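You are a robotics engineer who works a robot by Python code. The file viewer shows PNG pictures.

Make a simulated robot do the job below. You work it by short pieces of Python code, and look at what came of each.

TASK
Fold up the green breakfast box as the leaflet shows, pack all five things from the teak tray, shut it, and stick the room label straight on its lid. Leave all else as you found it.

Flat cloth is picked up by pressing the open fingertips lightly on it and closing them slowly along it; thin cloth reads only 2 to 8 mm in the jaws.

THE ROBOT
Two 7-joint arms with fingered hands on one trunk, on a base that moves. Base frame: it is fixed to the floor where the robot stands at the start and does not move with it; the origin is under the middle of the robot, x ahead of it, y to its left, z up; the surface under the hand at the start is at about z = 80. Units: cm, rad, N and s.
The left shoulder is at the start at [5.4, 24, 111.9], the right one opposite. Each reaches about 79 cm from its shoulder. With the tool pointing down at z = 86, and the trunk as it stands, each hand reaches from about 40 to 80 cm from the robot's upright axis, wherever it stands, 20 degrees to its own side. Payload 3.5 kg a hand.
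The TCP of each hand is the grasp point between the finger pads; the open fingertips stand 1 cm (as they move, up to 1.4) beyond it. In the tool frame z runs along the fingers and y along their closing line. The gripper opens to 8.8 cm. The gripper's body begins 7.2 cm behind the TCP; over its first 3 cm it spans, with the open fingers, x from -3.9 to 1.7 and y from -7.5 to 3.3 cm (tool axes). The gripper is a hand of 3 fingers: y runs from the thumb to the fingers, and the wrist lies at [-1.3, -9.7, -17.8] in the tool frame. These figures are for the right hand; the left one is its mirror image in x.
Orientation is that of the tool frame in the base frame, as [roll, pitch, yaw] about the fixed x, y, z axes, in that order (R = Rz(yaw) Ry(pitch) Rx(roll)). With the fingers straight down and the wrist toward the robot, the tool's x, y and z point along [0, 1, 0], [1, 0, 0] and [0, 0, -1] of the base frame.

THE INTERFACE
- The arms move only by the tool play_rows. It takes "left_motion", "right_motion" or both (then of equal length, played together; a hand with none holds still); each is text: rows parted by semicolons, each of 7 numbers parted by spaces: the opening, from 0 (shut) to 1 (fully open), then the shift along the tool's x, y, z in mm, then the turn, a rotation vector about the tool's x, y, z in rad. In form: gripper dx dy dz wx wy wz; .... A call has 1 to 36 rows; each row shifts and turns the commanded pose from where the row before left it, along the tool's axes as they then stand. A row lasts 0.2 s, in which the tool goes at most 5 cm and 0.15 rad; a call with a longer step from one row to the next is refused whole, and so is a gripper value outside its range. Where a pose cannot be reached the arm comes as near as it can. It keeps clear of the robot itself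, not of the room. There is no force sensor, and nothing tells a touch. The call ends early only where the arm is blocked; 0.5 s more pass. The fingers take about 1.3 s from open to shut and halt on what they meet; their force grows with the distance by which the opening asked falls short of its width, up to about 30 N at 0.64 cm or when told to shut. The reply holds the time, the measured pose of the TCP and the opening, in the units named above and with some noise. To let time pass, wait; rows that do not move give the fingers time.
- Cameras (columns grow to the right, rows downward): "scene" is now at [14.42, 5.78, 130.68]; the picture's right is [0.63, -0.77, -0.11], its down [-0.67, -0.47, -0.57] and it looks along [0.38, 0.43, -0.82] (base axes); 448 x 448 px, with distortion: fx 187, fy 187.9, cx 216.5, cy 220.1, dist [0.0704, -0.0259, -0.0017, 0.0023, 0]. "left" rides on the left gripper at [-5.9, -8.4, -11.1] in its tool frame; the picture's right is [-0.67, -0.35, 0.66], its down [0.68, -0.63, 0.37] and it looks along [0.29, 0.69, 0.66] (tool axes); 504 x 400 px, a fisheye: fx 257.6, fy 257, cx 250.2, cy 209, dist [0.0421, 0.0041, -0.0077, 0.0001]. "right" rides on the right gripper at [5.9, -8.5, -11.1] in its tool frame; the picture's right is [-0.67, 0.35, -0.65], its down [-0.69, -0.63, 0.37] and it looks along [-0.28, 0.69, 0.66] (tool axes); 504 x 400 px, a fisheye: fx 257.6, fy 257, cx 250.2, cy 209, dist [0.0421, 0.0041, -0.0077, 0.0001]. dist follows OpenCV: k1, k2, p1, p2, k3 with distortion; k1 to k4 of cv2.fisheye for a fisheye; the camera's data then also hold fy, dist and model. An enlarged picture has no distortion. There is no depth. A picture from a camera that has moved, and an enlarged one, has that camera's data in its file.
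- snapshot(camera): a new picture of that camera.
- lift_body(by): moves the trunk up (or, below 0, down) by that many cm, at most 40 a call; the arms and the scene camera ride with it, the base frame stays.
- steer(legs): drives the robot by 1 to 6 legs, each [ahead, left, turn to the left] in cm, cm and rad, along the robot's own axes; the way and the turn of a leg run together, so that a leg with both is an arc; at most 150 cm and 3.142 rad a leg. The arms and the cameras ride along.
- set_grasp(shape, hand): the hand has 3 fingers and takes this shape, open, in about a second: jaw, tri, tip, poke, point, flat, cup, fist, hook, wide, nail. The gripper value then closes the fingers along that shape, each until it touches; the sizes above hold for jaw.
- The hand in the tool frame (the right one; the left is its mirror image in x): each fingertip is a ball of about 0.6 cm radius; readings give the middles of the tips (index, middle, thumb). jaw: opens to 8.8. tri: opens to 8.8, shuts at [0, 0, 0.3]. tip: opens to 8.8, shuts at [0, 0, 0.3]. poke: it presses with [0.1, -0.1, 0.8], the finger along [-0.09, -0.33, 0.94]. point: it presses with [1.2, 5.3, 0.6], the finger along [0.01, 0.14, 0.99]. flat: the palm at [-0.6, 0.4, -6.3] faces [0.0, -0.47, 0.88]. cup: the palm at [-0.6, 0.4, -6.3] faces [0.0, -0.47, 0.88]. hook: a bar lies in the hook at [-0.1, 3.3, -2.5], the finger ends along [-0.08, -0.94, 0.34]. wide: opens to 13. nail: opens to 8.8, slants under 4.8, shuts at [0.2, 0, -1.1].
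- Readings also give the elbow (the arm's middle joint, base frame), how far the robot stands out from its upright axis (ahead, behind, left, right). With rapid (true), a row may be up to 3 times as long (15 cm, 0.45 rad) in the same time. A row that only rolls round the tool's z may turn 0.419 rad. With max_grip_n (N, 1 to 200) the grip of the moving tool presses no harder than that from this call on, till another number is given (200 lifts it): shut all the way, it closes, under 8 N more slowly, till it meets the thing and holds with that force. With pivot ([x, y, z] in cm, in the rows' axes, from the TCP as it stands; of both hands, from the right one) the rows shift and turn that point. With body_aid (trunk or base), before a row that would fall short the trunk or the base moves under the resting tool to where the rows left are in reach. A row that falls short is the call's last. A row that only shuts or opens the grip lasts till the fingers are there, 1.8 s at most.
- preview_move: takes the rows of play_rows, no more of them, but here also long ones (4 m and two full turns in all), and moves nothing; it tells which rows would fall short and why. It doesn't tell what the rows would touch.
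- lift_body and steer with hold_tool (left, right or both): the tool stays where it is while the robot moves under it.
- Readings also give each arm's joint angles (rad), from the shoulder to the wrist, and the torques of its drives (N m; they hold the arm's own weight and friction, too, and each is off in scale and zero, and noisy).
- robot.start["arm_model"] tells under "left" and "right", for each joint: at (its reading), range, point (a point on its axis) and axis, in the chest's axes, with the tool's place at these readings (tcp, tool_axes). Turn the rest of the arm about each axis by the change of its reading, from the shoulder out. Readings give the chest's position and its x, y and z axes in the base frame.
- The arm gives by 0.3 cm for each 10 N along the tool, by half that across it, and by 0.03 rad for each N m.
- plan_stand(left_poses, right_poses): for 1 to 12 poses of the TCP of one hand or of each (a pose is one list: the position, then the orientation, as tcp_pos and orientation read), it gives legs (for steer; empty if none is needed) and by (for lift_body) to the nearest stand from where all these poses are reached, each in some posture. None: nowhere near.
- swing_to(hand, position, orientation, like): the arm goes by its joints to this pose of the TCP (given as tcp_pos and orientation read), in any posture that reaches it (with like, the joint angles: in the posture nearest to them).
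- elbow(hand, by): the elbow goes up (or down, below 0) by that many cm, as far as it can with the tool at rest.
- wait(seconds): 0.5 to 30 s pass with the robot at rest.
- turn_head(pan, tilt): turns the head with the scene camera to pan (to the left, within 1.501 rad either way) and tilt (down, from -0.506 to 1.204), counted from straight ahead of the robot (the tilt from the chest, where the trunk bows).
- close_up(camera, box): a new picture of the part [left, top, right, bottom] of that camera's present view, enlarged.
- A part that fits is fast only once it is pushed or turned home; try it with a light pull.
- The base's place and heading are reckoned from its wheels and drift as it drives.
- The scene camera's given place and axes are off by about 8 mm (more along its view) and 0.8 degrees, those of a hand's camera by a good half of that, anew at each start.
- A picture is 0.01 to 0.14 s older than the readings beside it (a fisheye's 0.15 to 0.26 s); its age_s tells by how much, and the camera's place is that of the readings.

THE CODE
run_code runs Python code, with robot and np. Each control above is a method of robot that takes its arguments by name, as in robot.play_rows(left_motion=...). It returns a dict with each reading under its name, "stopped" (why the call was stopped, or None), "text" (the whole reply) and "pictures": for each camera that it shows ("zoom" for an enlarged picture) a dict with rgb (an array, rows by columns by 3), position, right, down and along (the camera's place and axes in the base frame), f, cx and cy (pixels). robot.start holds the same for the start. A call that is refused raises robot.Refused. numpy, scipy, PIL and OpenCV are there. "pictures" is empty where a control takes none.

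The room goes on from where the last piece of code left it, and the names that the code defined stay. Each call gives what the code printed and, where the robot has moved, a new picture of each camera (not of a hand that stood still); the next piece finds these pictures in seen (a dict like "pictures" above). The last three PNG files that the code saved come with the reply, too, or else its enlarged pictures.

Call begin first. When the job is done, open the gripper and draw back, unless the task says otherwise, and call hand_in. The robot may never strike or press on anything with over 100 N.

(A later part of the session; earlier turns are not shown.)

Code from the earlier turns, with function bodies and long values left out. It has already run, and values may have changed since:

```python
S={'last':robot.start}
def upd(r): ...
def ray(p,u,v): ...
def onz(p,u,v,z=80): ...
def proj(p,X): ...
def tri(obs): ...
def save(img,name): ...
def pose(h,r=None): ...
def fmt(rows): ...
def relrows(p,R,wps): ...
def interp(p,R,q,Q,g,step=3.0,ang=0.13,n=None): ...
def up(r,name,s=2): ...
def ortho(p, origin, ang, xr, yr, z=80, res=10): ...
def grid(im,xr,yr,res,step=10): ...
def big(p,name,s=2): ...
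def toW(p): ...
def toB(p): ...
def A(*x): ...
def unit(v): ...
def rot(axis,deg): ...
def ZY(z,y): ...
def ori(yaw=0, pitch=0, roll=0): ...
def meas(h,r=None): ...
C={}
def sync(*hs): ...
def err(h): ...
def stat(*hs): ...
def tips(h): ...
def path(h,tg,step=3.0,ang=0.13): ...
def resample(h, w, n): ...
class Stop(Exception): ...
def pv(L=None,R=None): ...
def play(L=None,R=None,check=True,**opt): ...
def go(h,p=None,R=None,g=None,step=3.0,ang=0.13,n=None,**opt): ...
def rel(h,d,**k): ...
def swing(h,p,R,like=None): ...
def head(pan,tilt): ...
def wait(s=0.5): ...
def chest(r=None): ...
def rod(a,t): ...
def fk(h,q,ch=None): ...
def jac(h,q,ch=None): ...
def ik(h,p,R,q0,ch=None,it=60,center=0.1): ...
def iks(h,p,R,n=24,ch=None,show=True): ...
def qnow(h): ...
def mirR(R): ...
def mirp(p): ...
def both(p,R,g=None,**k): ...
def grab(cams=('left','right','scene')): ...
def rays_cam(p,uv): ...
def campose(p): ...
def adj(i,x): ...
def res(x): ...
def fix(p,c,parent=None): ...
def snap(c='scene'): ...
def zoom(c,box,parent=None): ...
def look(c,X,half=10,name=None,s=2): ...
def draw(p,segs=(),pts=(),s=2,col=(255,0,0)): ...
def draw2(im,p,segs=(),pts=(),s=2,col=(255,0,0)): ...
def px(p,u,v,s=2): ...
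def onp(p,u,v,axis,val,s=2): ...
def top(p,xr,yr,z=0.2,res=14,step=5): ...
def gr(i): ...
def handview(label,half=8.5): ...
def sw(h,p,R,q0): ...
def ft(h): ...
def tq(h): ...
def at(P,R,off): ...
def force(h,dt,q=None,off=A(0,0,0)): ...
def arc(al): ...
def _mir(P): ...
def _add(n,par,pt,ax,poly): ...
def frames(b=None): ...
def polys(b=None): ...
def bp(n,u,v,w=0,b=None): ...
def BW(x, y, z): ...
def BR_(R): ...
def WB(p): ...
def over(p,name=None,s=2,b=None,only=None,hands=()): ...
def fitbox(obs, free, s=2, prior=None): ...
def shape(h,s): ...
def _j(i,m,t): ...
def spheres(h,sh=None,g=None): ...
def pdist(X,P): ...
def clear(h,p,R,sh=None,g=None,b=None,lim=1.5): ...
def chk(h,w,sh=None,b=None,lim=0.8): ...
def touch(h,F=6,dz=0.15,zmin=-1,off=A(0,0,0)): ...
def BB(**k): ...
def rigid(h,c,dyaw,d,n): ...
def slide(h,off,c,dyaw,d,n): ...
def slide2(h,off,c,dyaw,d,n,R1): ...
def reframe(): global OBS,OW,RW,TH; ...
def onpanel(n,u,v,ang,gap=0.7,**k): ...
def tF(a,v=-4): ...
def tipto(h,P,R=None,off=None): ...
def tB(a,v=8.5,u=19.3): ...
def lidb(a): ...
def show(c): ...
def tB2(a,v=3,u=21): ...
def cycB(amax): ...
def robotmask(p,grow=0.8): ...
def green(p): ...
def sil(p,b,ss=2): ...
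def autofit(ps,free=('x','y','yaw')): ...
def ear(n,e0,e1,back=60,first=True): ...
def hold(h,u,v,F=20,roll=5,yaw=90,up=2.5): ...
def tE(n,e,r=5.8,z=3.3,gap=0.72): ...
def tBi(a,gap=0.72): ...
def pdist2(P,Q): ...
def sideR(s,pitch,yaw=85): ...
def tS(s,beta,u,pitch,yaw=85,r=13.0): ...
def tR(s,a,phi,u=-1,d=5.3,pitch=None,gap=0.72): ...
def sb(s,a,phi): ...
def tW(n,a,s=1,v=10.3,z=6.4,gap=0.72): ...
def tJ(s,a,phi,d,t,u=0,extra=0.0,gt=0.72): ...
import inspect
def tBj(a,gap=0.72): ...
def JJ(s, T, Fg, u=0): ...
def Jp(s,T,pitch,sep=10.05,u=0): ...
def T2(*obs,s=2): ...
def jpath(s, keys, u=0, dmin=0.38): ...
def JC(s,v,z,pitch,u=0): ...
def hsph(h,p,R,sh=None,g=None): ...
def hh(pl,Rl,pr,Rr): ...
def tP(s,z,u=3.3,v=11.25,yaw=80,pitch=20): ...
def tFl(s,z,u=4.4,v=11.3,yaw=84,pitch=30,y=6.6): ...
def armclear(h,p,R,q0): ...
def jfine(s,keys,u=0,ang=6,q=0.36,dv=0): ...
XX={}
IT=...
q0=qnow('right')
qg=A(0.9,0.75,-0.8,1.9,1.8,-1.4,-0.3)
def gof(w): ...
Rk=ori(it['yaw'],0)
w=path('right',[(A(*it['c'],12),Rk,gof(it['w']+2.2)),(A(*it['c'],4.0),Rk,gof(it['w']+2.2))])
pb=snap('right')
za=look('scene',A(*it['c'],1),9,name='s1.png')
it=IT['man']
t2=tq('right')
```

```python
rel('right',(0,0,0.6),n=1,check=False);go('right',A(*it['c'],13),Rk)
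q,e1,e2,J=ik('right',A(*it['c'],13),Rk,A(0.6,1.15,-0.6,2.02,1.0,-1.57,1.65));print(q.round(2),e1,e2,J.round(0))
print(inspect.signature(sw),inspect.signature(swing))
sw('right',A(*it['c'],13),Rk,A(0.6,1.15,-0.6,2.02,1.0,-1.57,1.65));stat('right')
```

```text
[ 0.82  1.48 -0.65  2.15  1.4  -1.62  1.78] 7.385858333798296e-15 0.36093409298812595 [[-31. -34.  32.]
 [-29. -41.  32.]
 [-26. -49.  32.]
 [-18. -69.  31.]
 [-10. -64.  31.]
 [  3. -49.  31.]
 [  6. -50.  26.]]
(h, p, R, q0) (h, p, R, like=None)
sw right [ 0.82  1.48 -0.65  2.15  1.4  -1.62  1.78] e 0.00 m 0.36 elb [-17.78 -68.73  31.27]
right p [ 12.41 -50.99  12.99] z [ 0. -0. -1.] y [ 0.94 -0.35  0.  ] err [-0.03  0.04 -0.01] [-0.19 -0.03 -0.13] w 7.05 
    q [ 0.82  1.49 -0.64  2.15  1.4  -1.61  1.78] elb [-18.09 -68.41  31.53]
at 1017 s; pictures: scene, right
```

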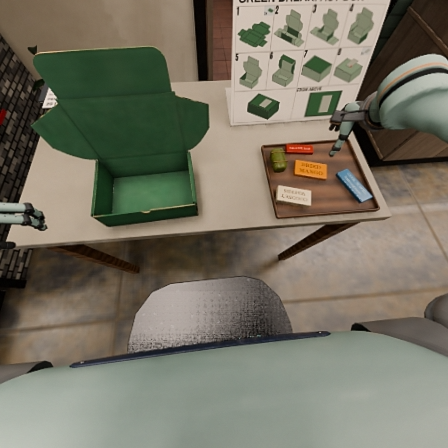

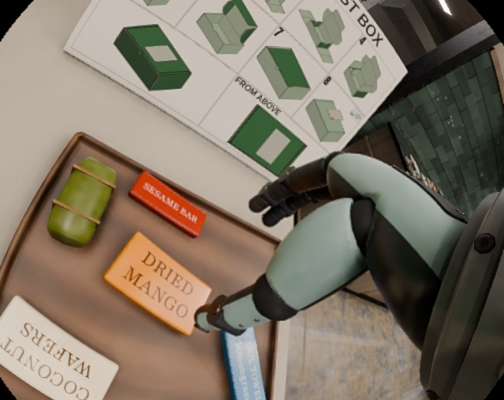

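```python
def pick(k,z=1.62,F=8,ex=1.8):
    it=IT[k];Rk=ori(it['yaw'],0);g=gof(it['w']+ex)
    play(R=path('right',[(A(*it['c'],5),Rk,g)]))
    e=err('right')[0]*A(1,1,0);go('right',A(*it['c'],z+0.9)-e*0.7,n=2);go('right',A(*it['c'],z)-e*0.7,n=2,check=False)
    print('tips',tips('right').round(2))
    go('right',g=0.0,n=1,check=False,max_grip_n=F);wait(0.6)
    print('width',S['last']['right_gripper_width'])
    rel('right',(0,0,1.6),n=3,check=False);p=C['right'][0].copy();p[2]=13;go('right',p)
    print('width',S['last']['right_gripper_width'],ft('right').round(2))
pick('man')
pb=snap('right');big(pb,'r.png')
za=look('scene',C['right'][0],9,name='s1.png')
```

```text
tips [[ 16.41 -52.18   1.5 ]
 [ 16.   -53.46   1.45]
 [  8.57 -49.68   1.48]]
width 4.93
width 4.96 [[ 0.57  2.9   0.21]
 [-0.89  2.97  0.3 ]
 [ 0.05 -3.34  0.25]]
at 1024 s; pictures: scene, right, r.png, s1.png
```

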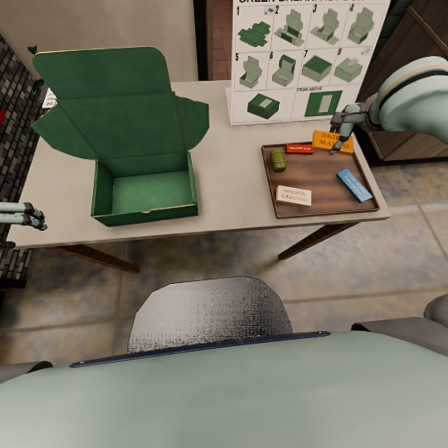

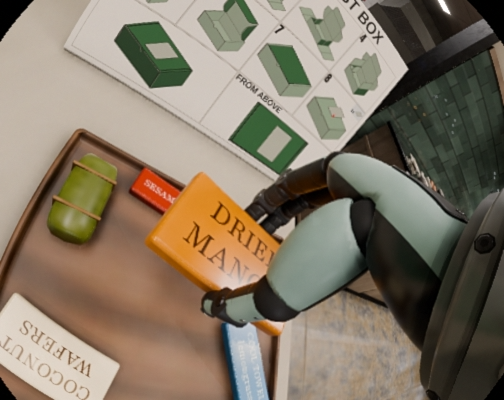

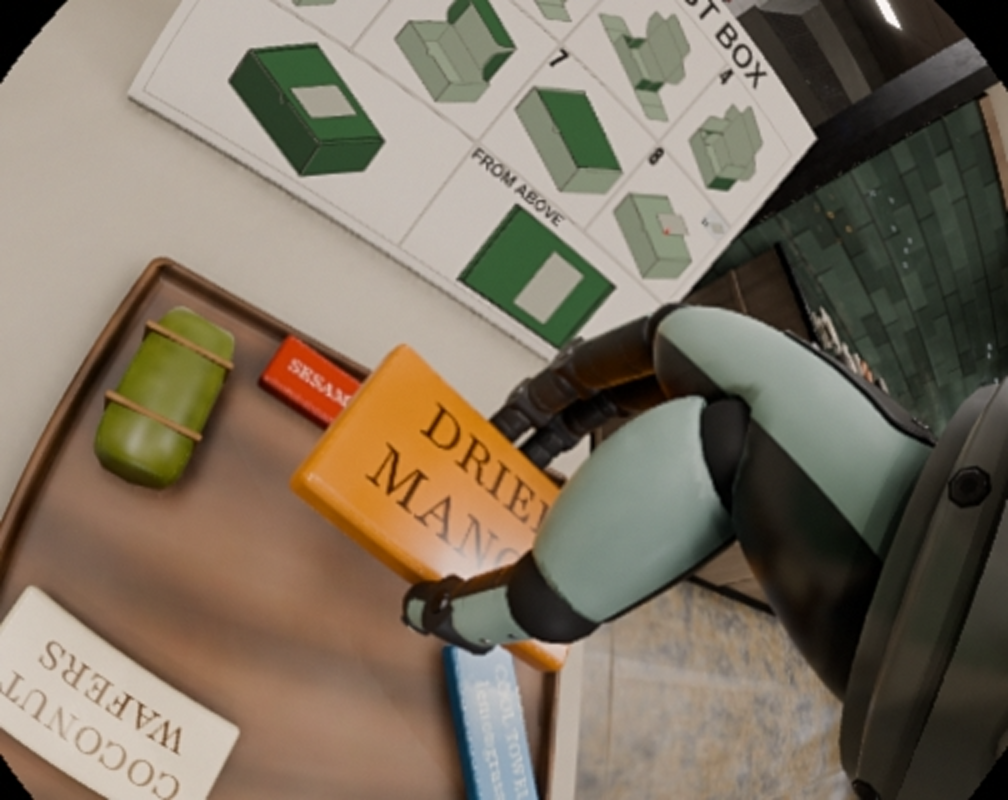

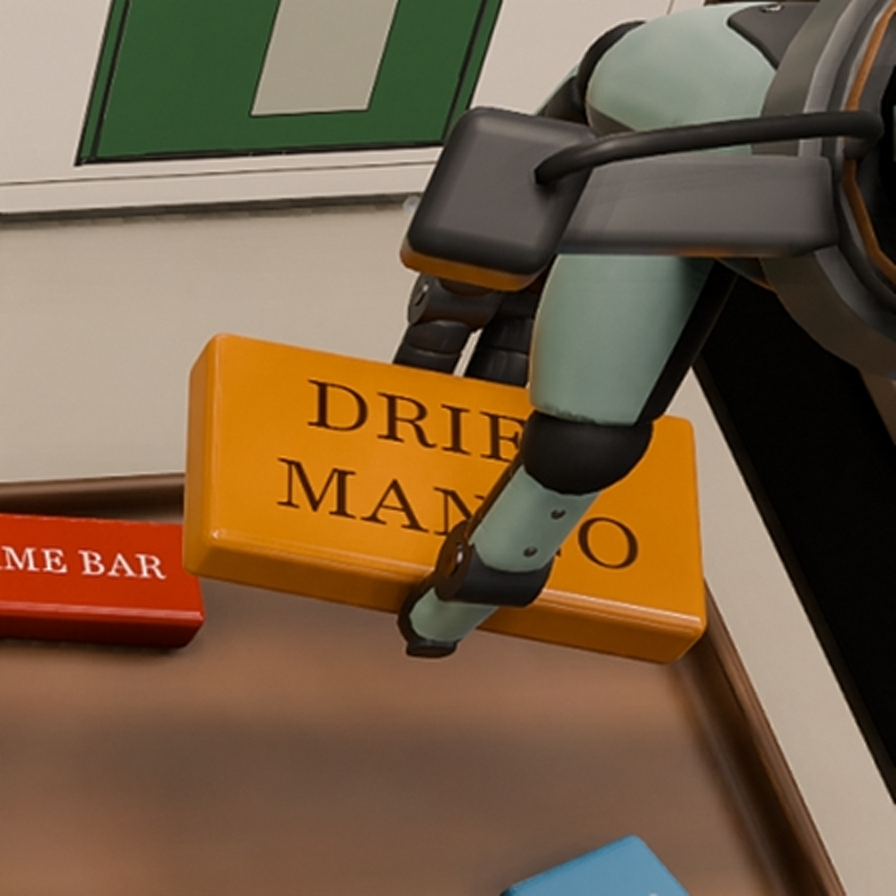

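```python
def carry(v,u=0.9,z=13):
    p0,R0=C['right'];y0=np.degrees(np.arctan2(R0[1,1],R0[0,1]))
    w=path('right',[(A(6,-38,z),ori(0.5*(y0+75),0),0),(A(6,-24,z),ori(80,0),0),(BW(u,v,z-1),BR_(ori(90,0)),0)],step=3.0,ang=0.12)
    chk('right',w,lim=1.0);play(R=w)
def place(k,v,z,u=0.9):
    Rb=BR_(ori(90,0));go('right',BW(u,v,z+1.5),Rb);e=err('right')[0]*A(1,1,0)
    t=tq('right');go('right',BW(u,v,z)-e*0.7,n=3,check=False);print('f',force('right',tq('right')-t).round(1),WB(meas('right')[0]).round(2))
    go('right',g=gof(IT[k]['w']+1.1),n=2,check=False);wait(0.5)
    rel('right',(0,0,2),n=3,check=False);p=C['right'][0].copy();p[2]=13;go('right',p)
carry(3.8);stat('right')
pb=snap('right');over(pb,'r.png')
za=look('scene',BW(0,0,5),15,name='s1.png')
```

```text
clear right {}
right p [ 8.84  1.12 11.84] z [ 0. -0. -1.] y [-0.05  1.   -0.  ] err [ 0.13 -0.14 -0.16] [-0.09 -0.    0.06] w 4.95 
    q [ 1.46  0.18 -0.97  1.32  1.78 -1.39  0.06] elb [  0.67 -35.29  24.6 ]
at 1030 s; pictures: scene, right, r.png, s1.png
```

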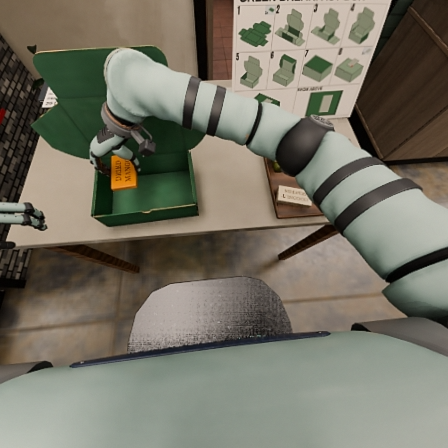

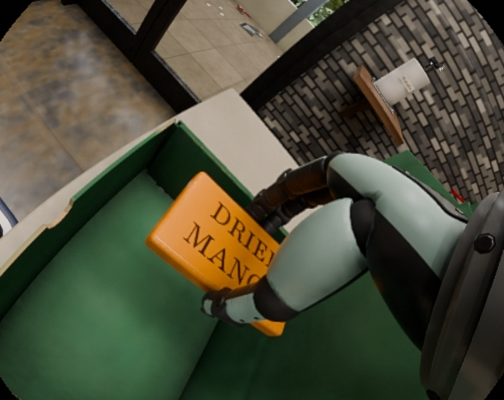

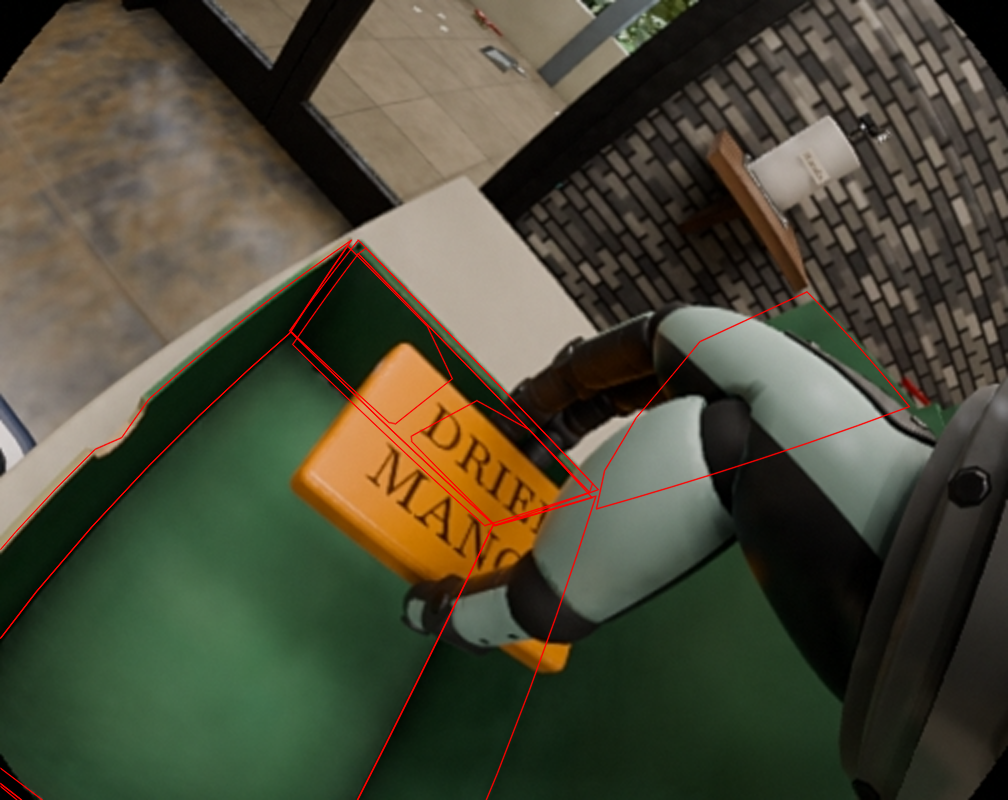

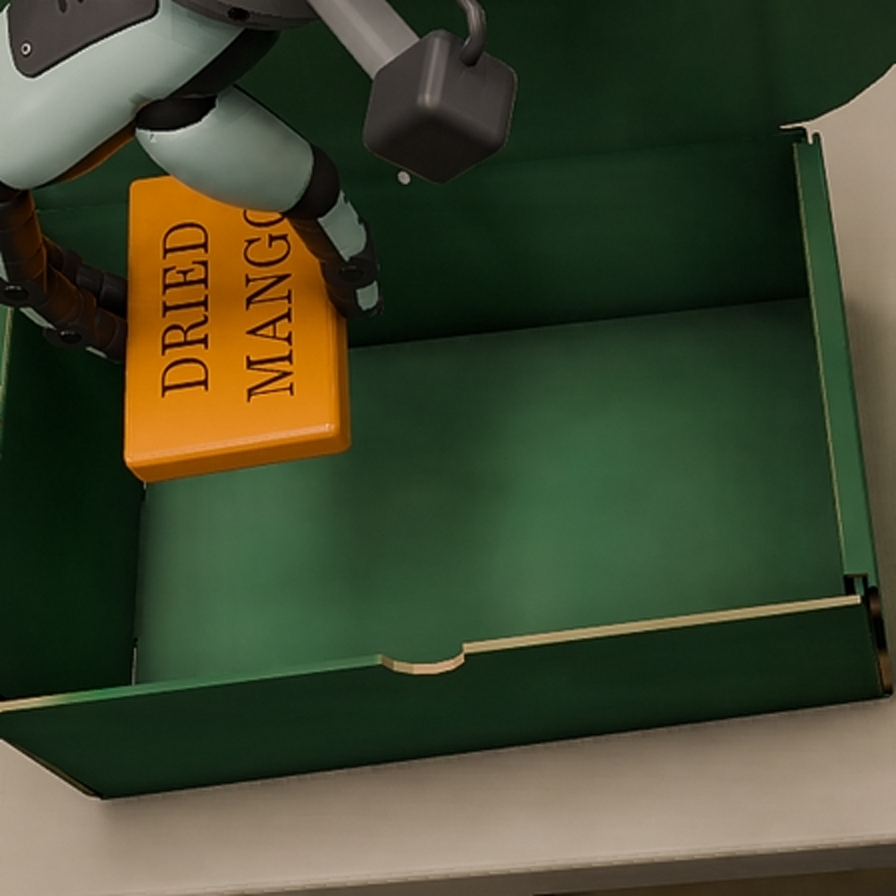

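```python
place('man',3.8,1.2)
za=look('scene',BW(0,0,3),14,name='s0.png')
def back(k,z=13):
    it=IT[k];g=gof(it['w']+1.8)
    w=path('right',[(A(6,-24,z),ori(80,0),g),(A(6,-38,z),ori(0.5*(it['yaw']+80),0),g),(A(*it['c'],z-2),ori(it['yaw'],0),g)],step=4,ang=0.14)
    chk('right',w,lim=1.0);play(R=w)
back('waf');stat('right')
pick('waf',z=1.8)
pb=snap('right');big(pb,'r.png')
```

```text
f [-0.1  1.4 -4. ] [0.9  3.78 1.33]
clear right {}
right p [  3.42 -43.4   10.95] z [-0.  0. -1.] y [ 0.95 -0.31 -0.  ] err [ 0.02  0.   -0.05] [0.25 0.02 0.07] w 6.57 
    q [ 0.42  0.69 -0.09  2.51  1.69 -2.85  2.18] elb [-19.51 -58.43   9.76]
tips [[  7.27 -44.08   1.3 ]
 [  6.89 -45.45   1.34]
 [ -0.41 -42.19   1.39]]
width 4.48
right hand would fall short: row 4 (row 4: joint 4, 6 at its end (1 is at the shoulder); short by 1.3 cm and 0.0 rad; another posture of the arm reaches the last pose; with body_aid the robot looks for a place from which the rows are in reach)
right fingertips at the last pose, as now bent (base frame): [[42.7, -12.7, 92.6], [42.8, -14.2, 92.7], [37.0, -13.8, 92.8]]
Traceback (most recent call last):
  File "code147", line 8, in <module>
    pick('waf',z=1.8)
    ~~~~^^^^^^^^^^^^^
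  File "code145", line 8, in pick
    rel('right',(0,0,1.6),n=3,check=False);p=C['right'][0].copy();p[2]=13;go('right',p)
                                                                          ~~^^^^^^^^^^^
Stop: preview
at 1046 s; pictures: scene, right, s0.png
```

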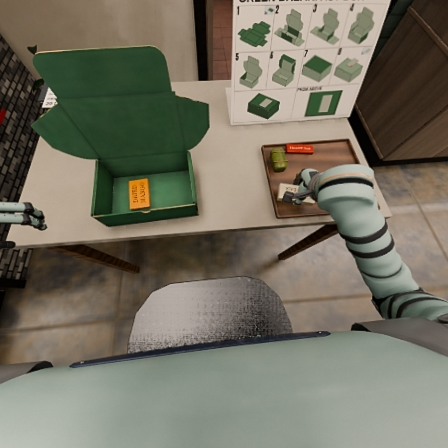

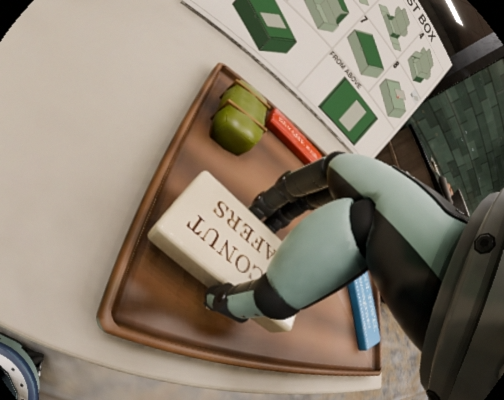

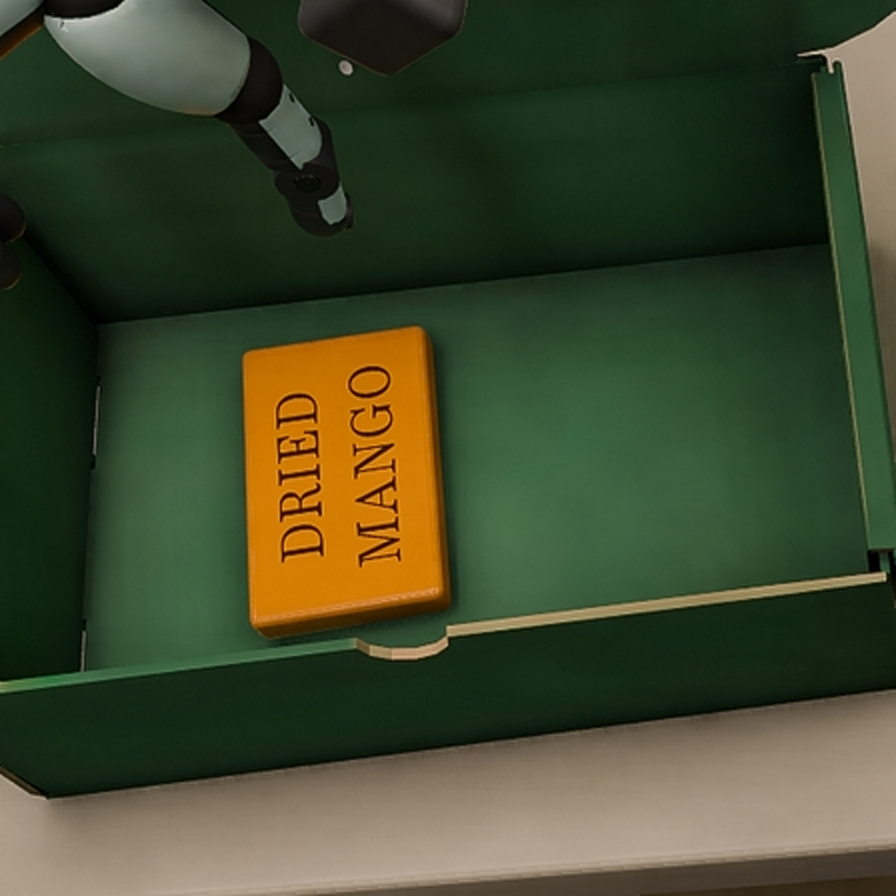

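```python
stat('right')
p=C['right'][0].copy();p[2]=8;go('right',p)
print(S['last']['right_gripper_width'])
carry(3.8);stat('right')
pb=snap('right');big(pb,'r.png')
za=look('scene',BW(0,0,5),15,name='s1.png')
```

```text
right p [  3.27 -43.29   3.43] z [-0.  0. -1.] y [ 0.95 -0.31 -0.  ] err [-0.16  0.08  0.03] [0.19 0.03 0.13] w 4.47 
    q [ 0.2   0.58 -0.16  2.43  0.98 -2.25  1.61] elb [-26.03 -56.55   6.22]
4.46
clear right {}
right p [ 8.65  1.1  11.93] z [-0. -0. -1.] y [-0.05  1.   -0.  ] err [-0.06 -0.16 -0.07] [-0.27  0.04 -0.11] w 4.41 
    q [ 1.34  0.08 -0.78  1.32  1.67 -1.59  0.1 ] elb [ -1.35 -33.55  21.56]
at 1052 s; pictures: scene, right, r.png, s1.png
```

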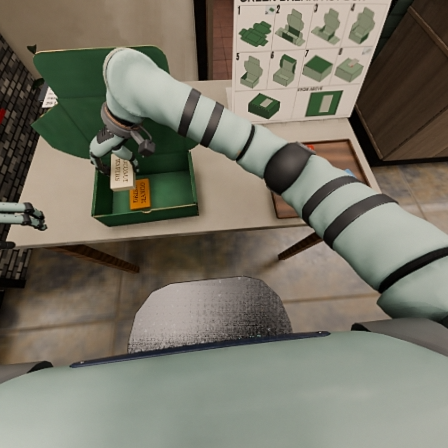

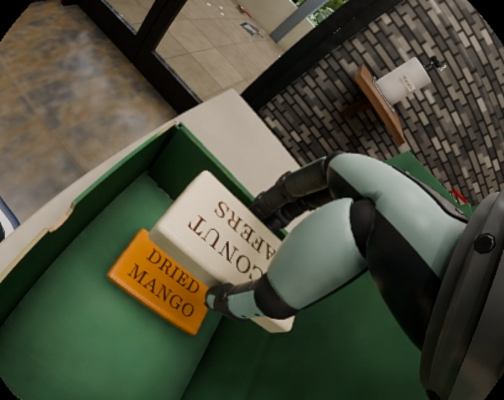

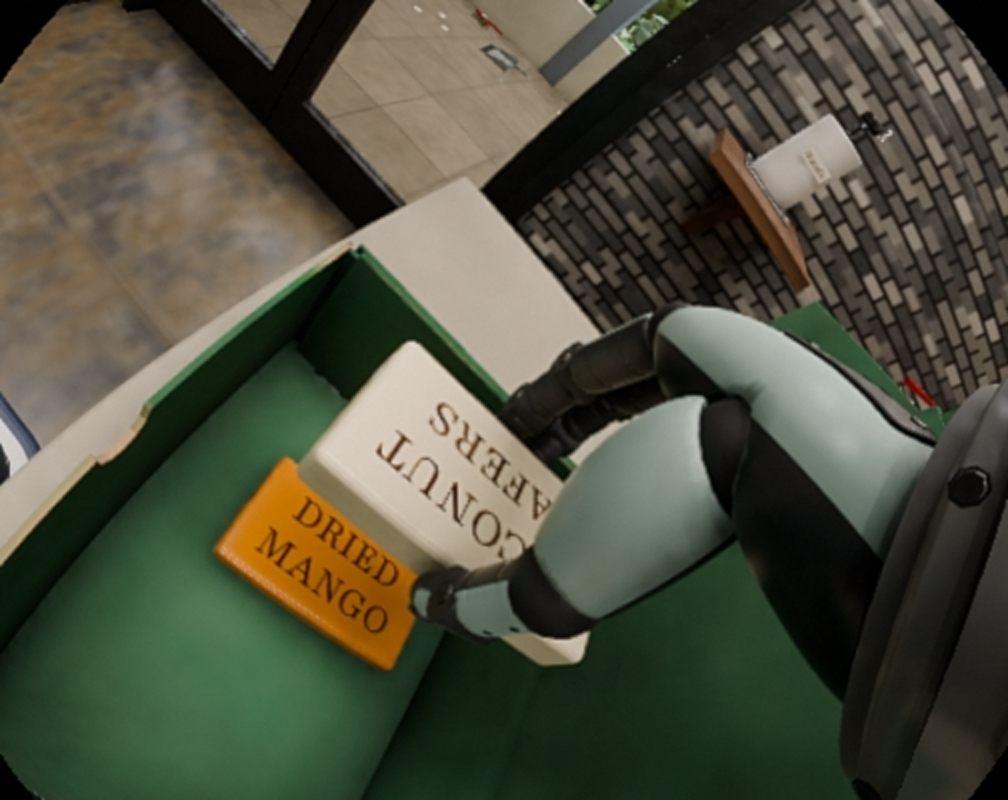

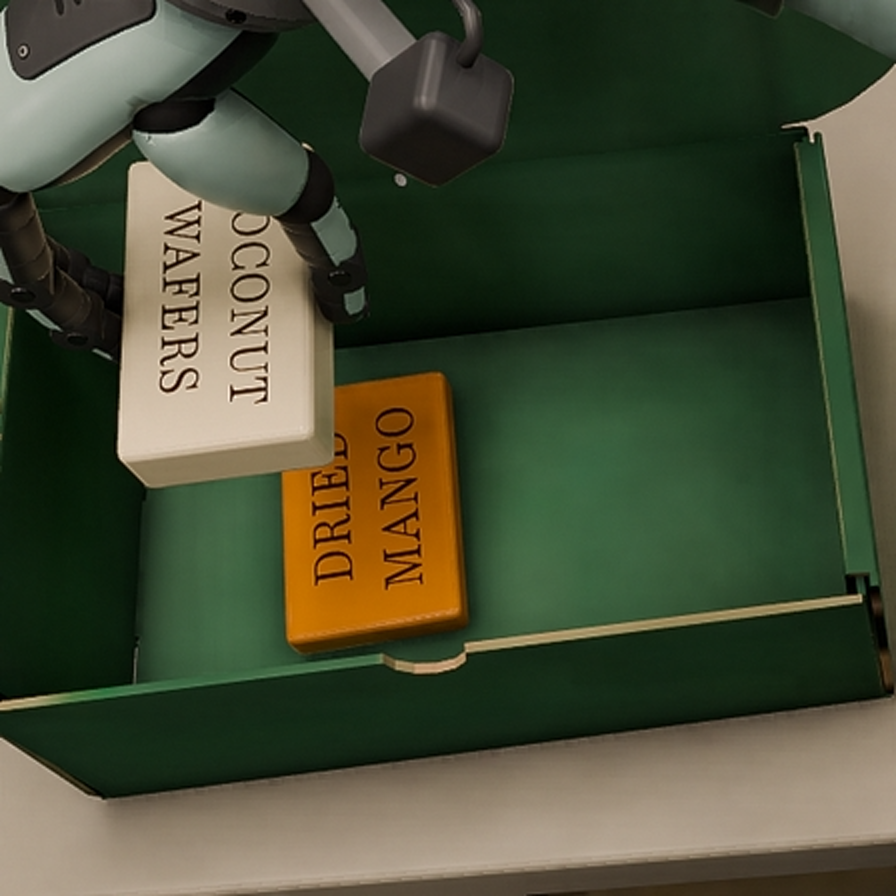

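```python
def place(k,v,z,u=0.9):
    Rb=BR_(ori(90,0));go('right',BW(u,v,z+2.5),Rb);go('right',BW(u,v,z+0.9),Rb,n=3);e=err('right')[0]*A(1,1,0)
    t=tq('right')
    for dz in [0.5,0.25,0.05,-0.15,-0.35]:
        go('right',BW(u,v,z+dz)-e*0.7,n=1,check=False);f=force('right',tq('right')-t);print(dz,f.round(1),WB(meas('right')[0]).round(2))
        if f[2]<-3.5: break
    go('right',g=gof(IT[k]['w']+1.0),n=2,check=False);wait(0.5)
    rel('right',(0,0,2),n=3,check=False);p=C['right'][0].copy();p[2]=13;go('right',p)
place('waf',3.8,2.5)
za=look('scene',BW(0,0,3),14,name='s0.png')
it=IT['tow'];g=gof(it['w']+1.8)
w=path('right',[(A(6,-24,13),ori(85,0),g),(A(4,-45,11),ori(100,0),g),(A(*it['c'],7),ori(it['yaw'],0),g),(A(*it['c'],4),ori(it['yaw'],0),g)],step=4,ang=0.14)
play(R=w);stat('right')
pb=snap('right');over(pb,'r.png',only=[],hands=('right',))
za=look('scene',A(*it['c'],1),9,name='s1.png')
```

```text
0.5 [-0.9 -0.9  0.9] [1.04 3.71 2.95]
0.25 [-1.  -1.3  0.8] [1.06 3.73 2.68]
0.05 [-0.9 -0.7 -1.7] [0.85 3.86 2.63]
-0.15 [-1.5 -1.6 -3.7] [0.97 3.84 2.61]
right p [  5.59 -62.21   3.82] z [-0. -0. -1.] y [-0.37  0.93 -0.  ] err [-0.01 -0.21 -0.18] [-0.14  0.25 -0.15] w 5.61 
    q [ 0.57  1.22 -0.3   1.26  2.68 -2.27 -1.08] elb [-18.47 -67.21  22.89]
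at 1065 s; pictures: scene, right, s0.png, r.png, s1.png
```

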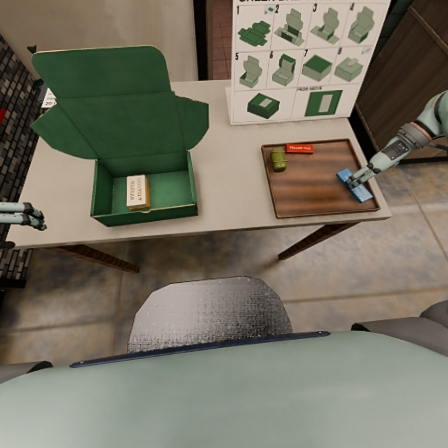

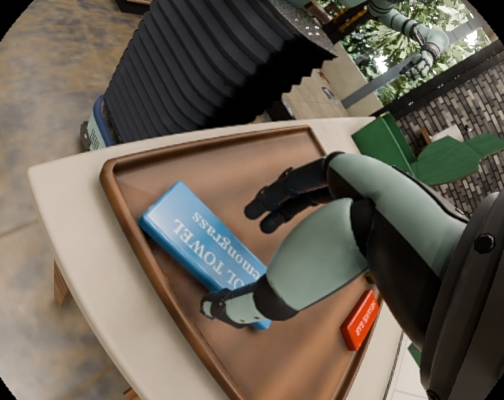

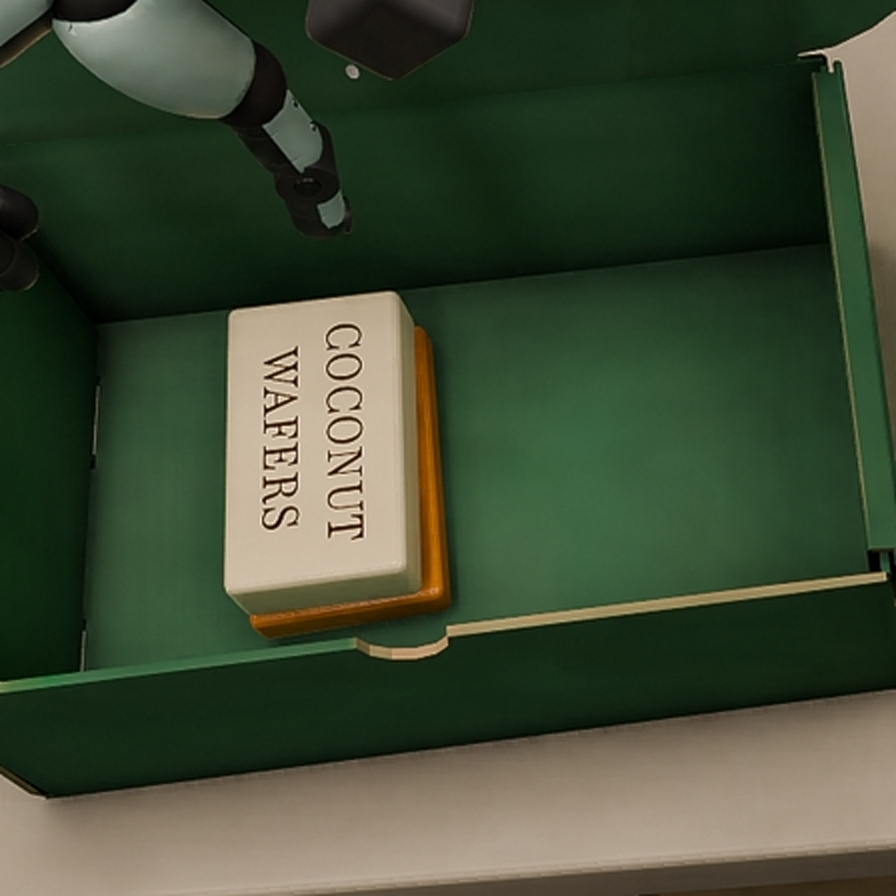

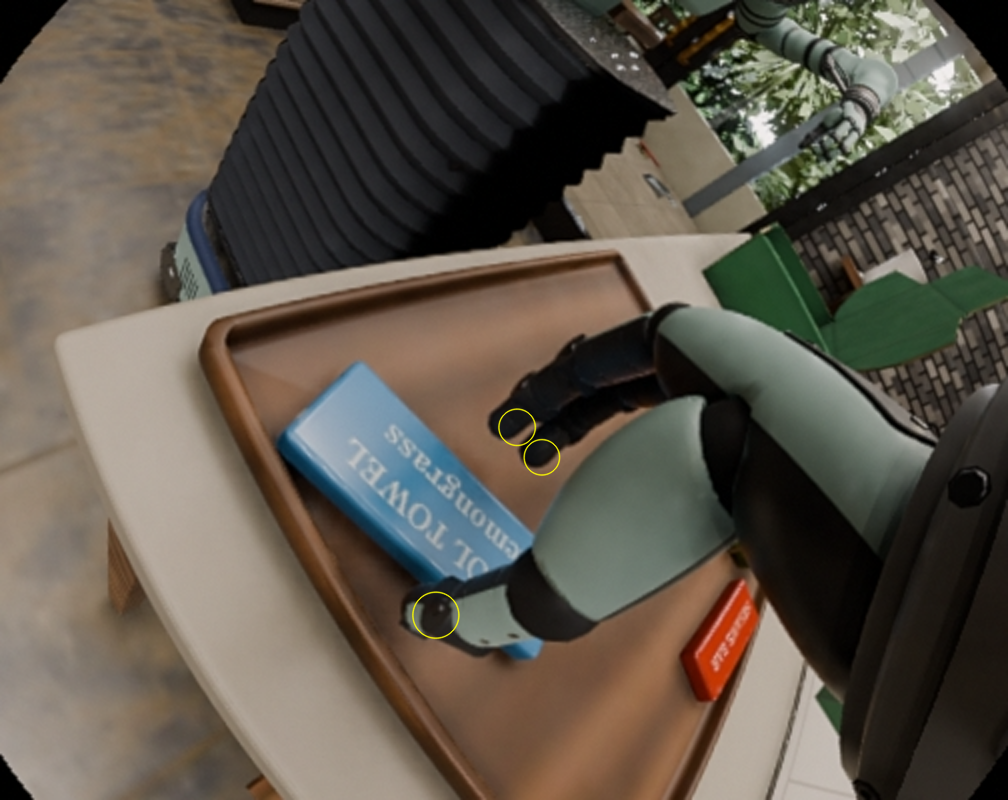

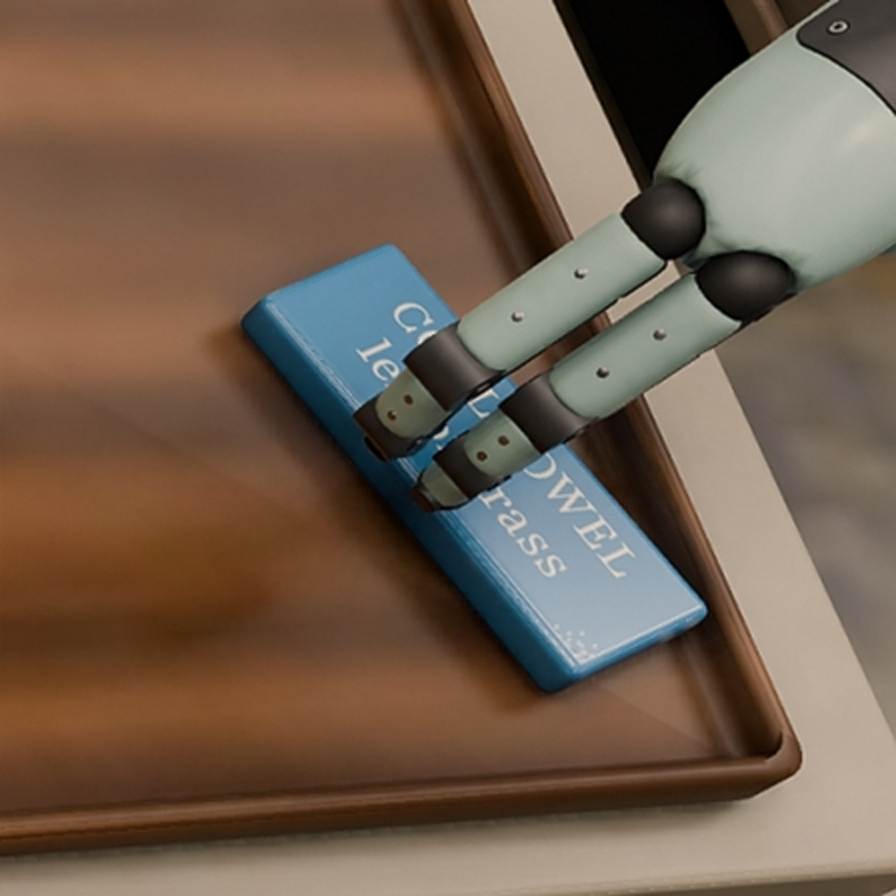

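```python
for nm,a,b in [('FL',(570,676),(358,363)),('FR',(706,609),(282,438)),('BR',(391,244),(540,648))]:
    X,e=T2((za,*a),(pb,*b));print(nm,X.round(2),round(e[0],2))
for a in [(570,676),(706,609),(391,244),(262,297)]: print(np.round(onp(za,*a,'z',1.85),2))
for a in [(358,363),(282,438),(540,648)]: print(np.round(onp(pb,*a,'z',1.85),2))
for a in [(230,340),(340,555),(440,712)]: print('rim',np.round(onp(pb,*a,'z',1.3),2))
print(tips('right').round(2))
```

```text
FL [ -0.4  -61.99   1.48] 0.04
FR [  0.92 -65.64   1.53] 0.04
BR [ 10.78 -61.71   1.87] 0.04
[ -0.52 -61.64   1.85]
[  0.81 -65.3    1.85]
[ 10.85 -61.75   1.85]
[  9.67 -58.19   1.85]
[ -0.33 -62.29   1.85]
[  0.94 -65.81   1.85]
[ 10.74 -61.72   1.85]
rim [ -2.45 -65.66   1.3 ]
rim [  4.49 -65.73   1.3 ]
rim [  9.99 -65.79   1.3 ]
[[  3.9  -59.16   3.55]
 [  5.21 -58.72   3.47]
 [  6.88 -65.39   3.5 ]]
at 1065 s; pictures: none, as the robot has not moved
```

```python
IT['tow'].update(c=(5.45,-61.72),yaw=111,w=3.8)
def pick(k,z=1.62,F=8,ex=1.8,zup=9):
    it=IT[k];Rk=ori(it['yaw'],0);g=gof(it['w']+ex)
    play(R=path('right',[(A(*it['c'],4.5 if z<2 else 5.5),Rk,g,2)]))
    e=err('right')[0]*A(1,1,0);t=tq('right');go('right',A(*it['c'],z+0.9)-e*0.7,n=2);go('right',A(*it['c'],z)-e*0.7,n=2,check=False)
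    f=force('right',tq('right')-t);print('tips',tips('right').round(2),f.round(1))
    if f[2]<-9: raise Stop('touch')
    go('right',g=0.0,n=1,check=False,max_grip_n=F);wait(0.6)
    print('width',S['last']['right_gripper_width'])
    rel('right',(0,0,1.6),n=3,check=False);p=C['right'][0].copy();p[2]=zup;go('right',p)
    print('width',S['last']['right_gripper_width'],ft('right').round(2))
pick('tow',z=1.72,ex=1.3,zup=7)
pb=snap('right');big(pb,'r0.png')
if S['last']['right_gripper_width']>3:
    carry(-3.9);stat('right')
    print([clear('right',BW(0.9,-3.9,z),BR_(ori(90,0)),sh='jaw',g=0.55,lim=1.2) for z in [5,3,1.3]])
    za=look('scene',BW(0,0,5),15,name='s1.png')
```

```text
tips [[  3.6  -59.     1.28]
 [  4.97 -58.48   1.32]
 [  6.45 -64.73   1.42]] [ 0.2  0.7 -1.4]
width 3.37
width 3.25 [[ 0.33  2.17  0.3 ]
 [-0.92  2.14  0.31]
 [ 0.13 -2.29  0.34]]
clear right {}
right p [ 9.18 -6.63 11.98] z [-0. -0. -1.] y [-0.05  1.   -0.  ] err [ 0.07 -0.2  -0.02] [-0.21  0.1   0.  ] w 3.12 
    q [ 1.29  0.33 -0.82  1.55  1.8  -1.58  0.1 ] elb [ -0.79 -41.12  21.23]
[{}, {}, {'base:idx': 0.3, 'base:mid': 0.2, 'base:thumb': 0.3, 'table:idx': 0.5, 'table:mid': 0.4, 'table:thumb': 0.5}]
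at 1077 s; pictures: scene, right, r0.png, s1.png
```

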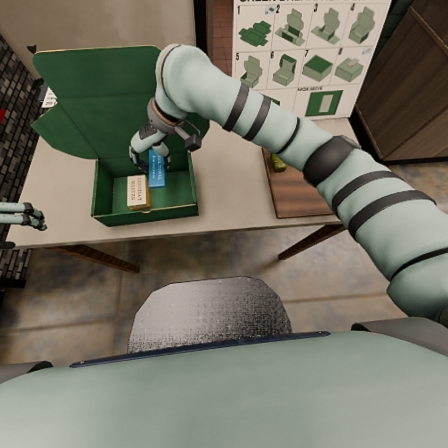

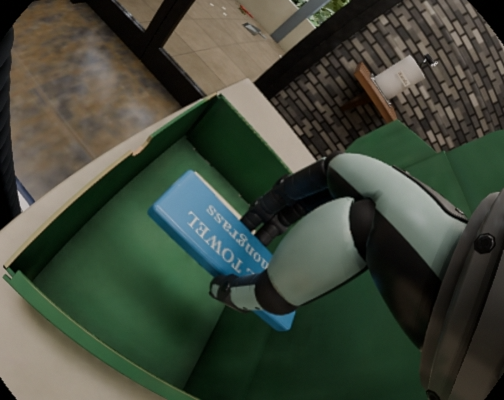

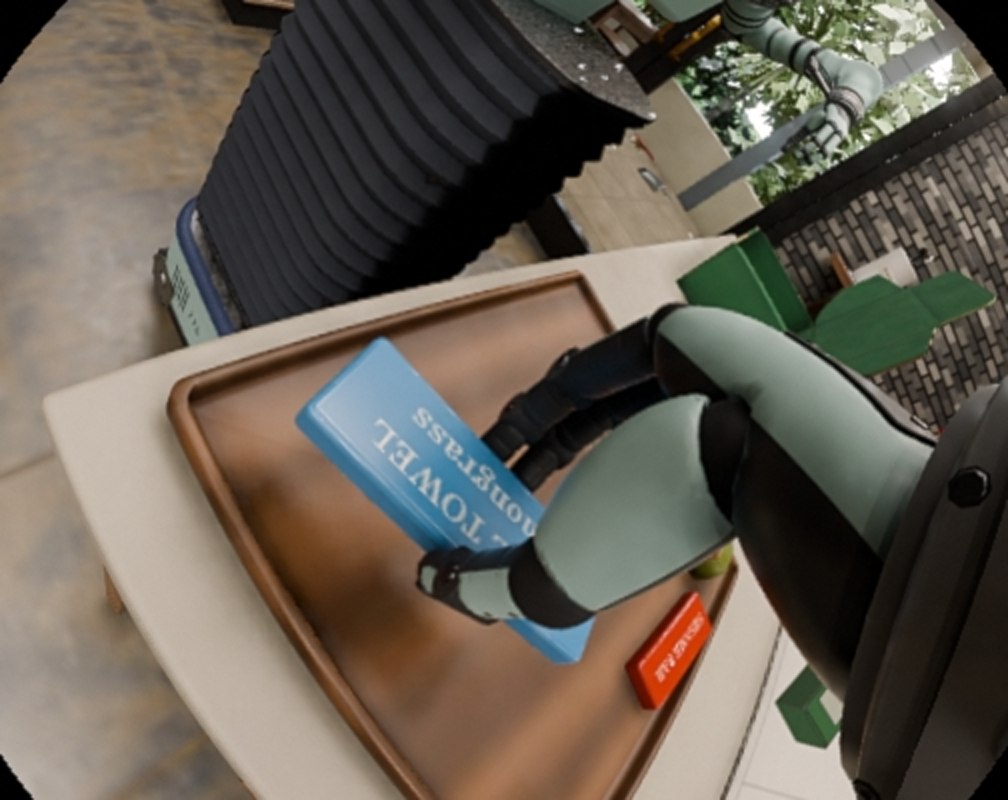

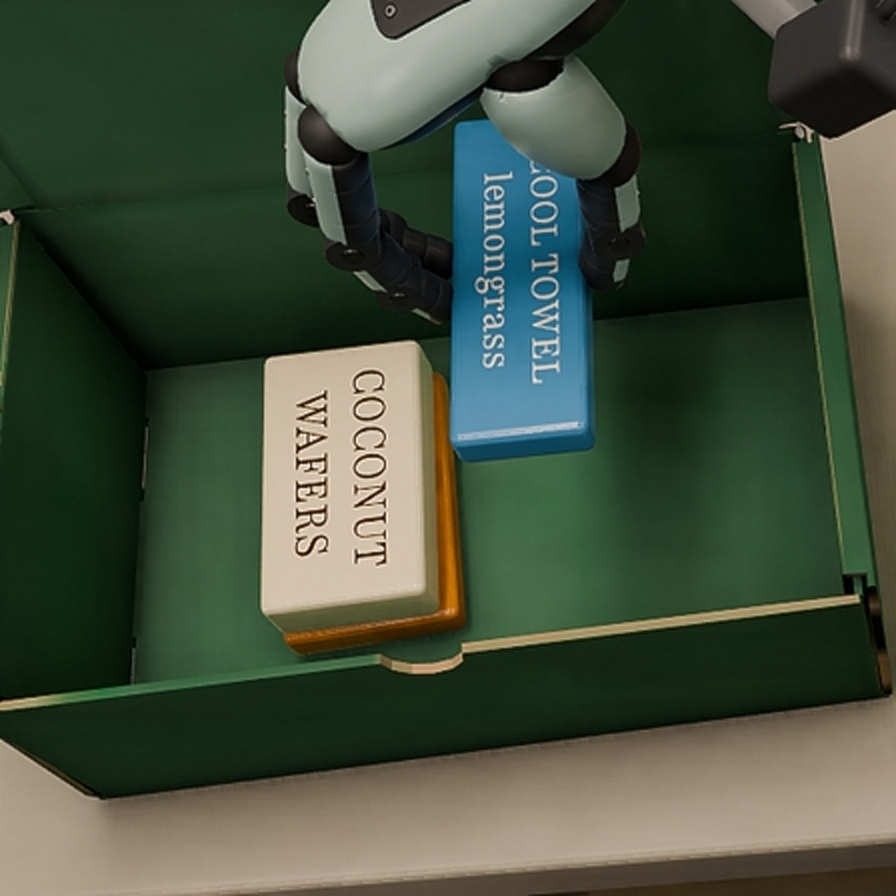

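```python
IT['tow']['w']=3.6
place('tow',-4.1,1.3,u=1.0)
za=look('scene',BW(0,0,3),14,name='s0.png')
it=IT['par'];g=gof(it['w']+1.5)
w=path('right',[(A(6,-24,13),ori(85,0),g),(A(10,-36,11),ori(88,0),g),(A(*it['c'],8),ori(it['yaw'],0),g),(A(*it['c'],5.5),ori(it['yaw'],0),g)],step=4,ang=0.14)
chk('right',w,lim=0.0);play(R=w);stat('right')
pb=snap('right');over(pb,'r.png',only=[],hands=('right',))
za=look('scene',A(*it['c'],2),9,name='s1.png')
```

```text
0.5 [ 0.2  1.  -0.4] [ 0.97 -4.11  1.71]
0.25 [-0.1  0.7  0.2] [ 0.98 -4.16  1.55]
0.05 [ 0.4  1.4 -2.2] [ 1.02 -4.    1.39]
-0.15 [ 0.2  2.  -4.9] [ 0.99 -4.03  1.3 ]
clear right {}
right p [ 16.35 -41.82   5.46] z [-0.01  0.   -1.  ] y [0.01 1.   0.  ] err [ 0.05 -0.12 -0.04] [ 0.15  0.34 -0.32] w 5.37 
    q [ 0.87  0.92 -0.47  1.42  2.22 -1.78 -0.58] elb [ -9.75 -60.53  19.91]
at 1088 s; pictures: scene, right, s0.png, r.png, s1.png
```

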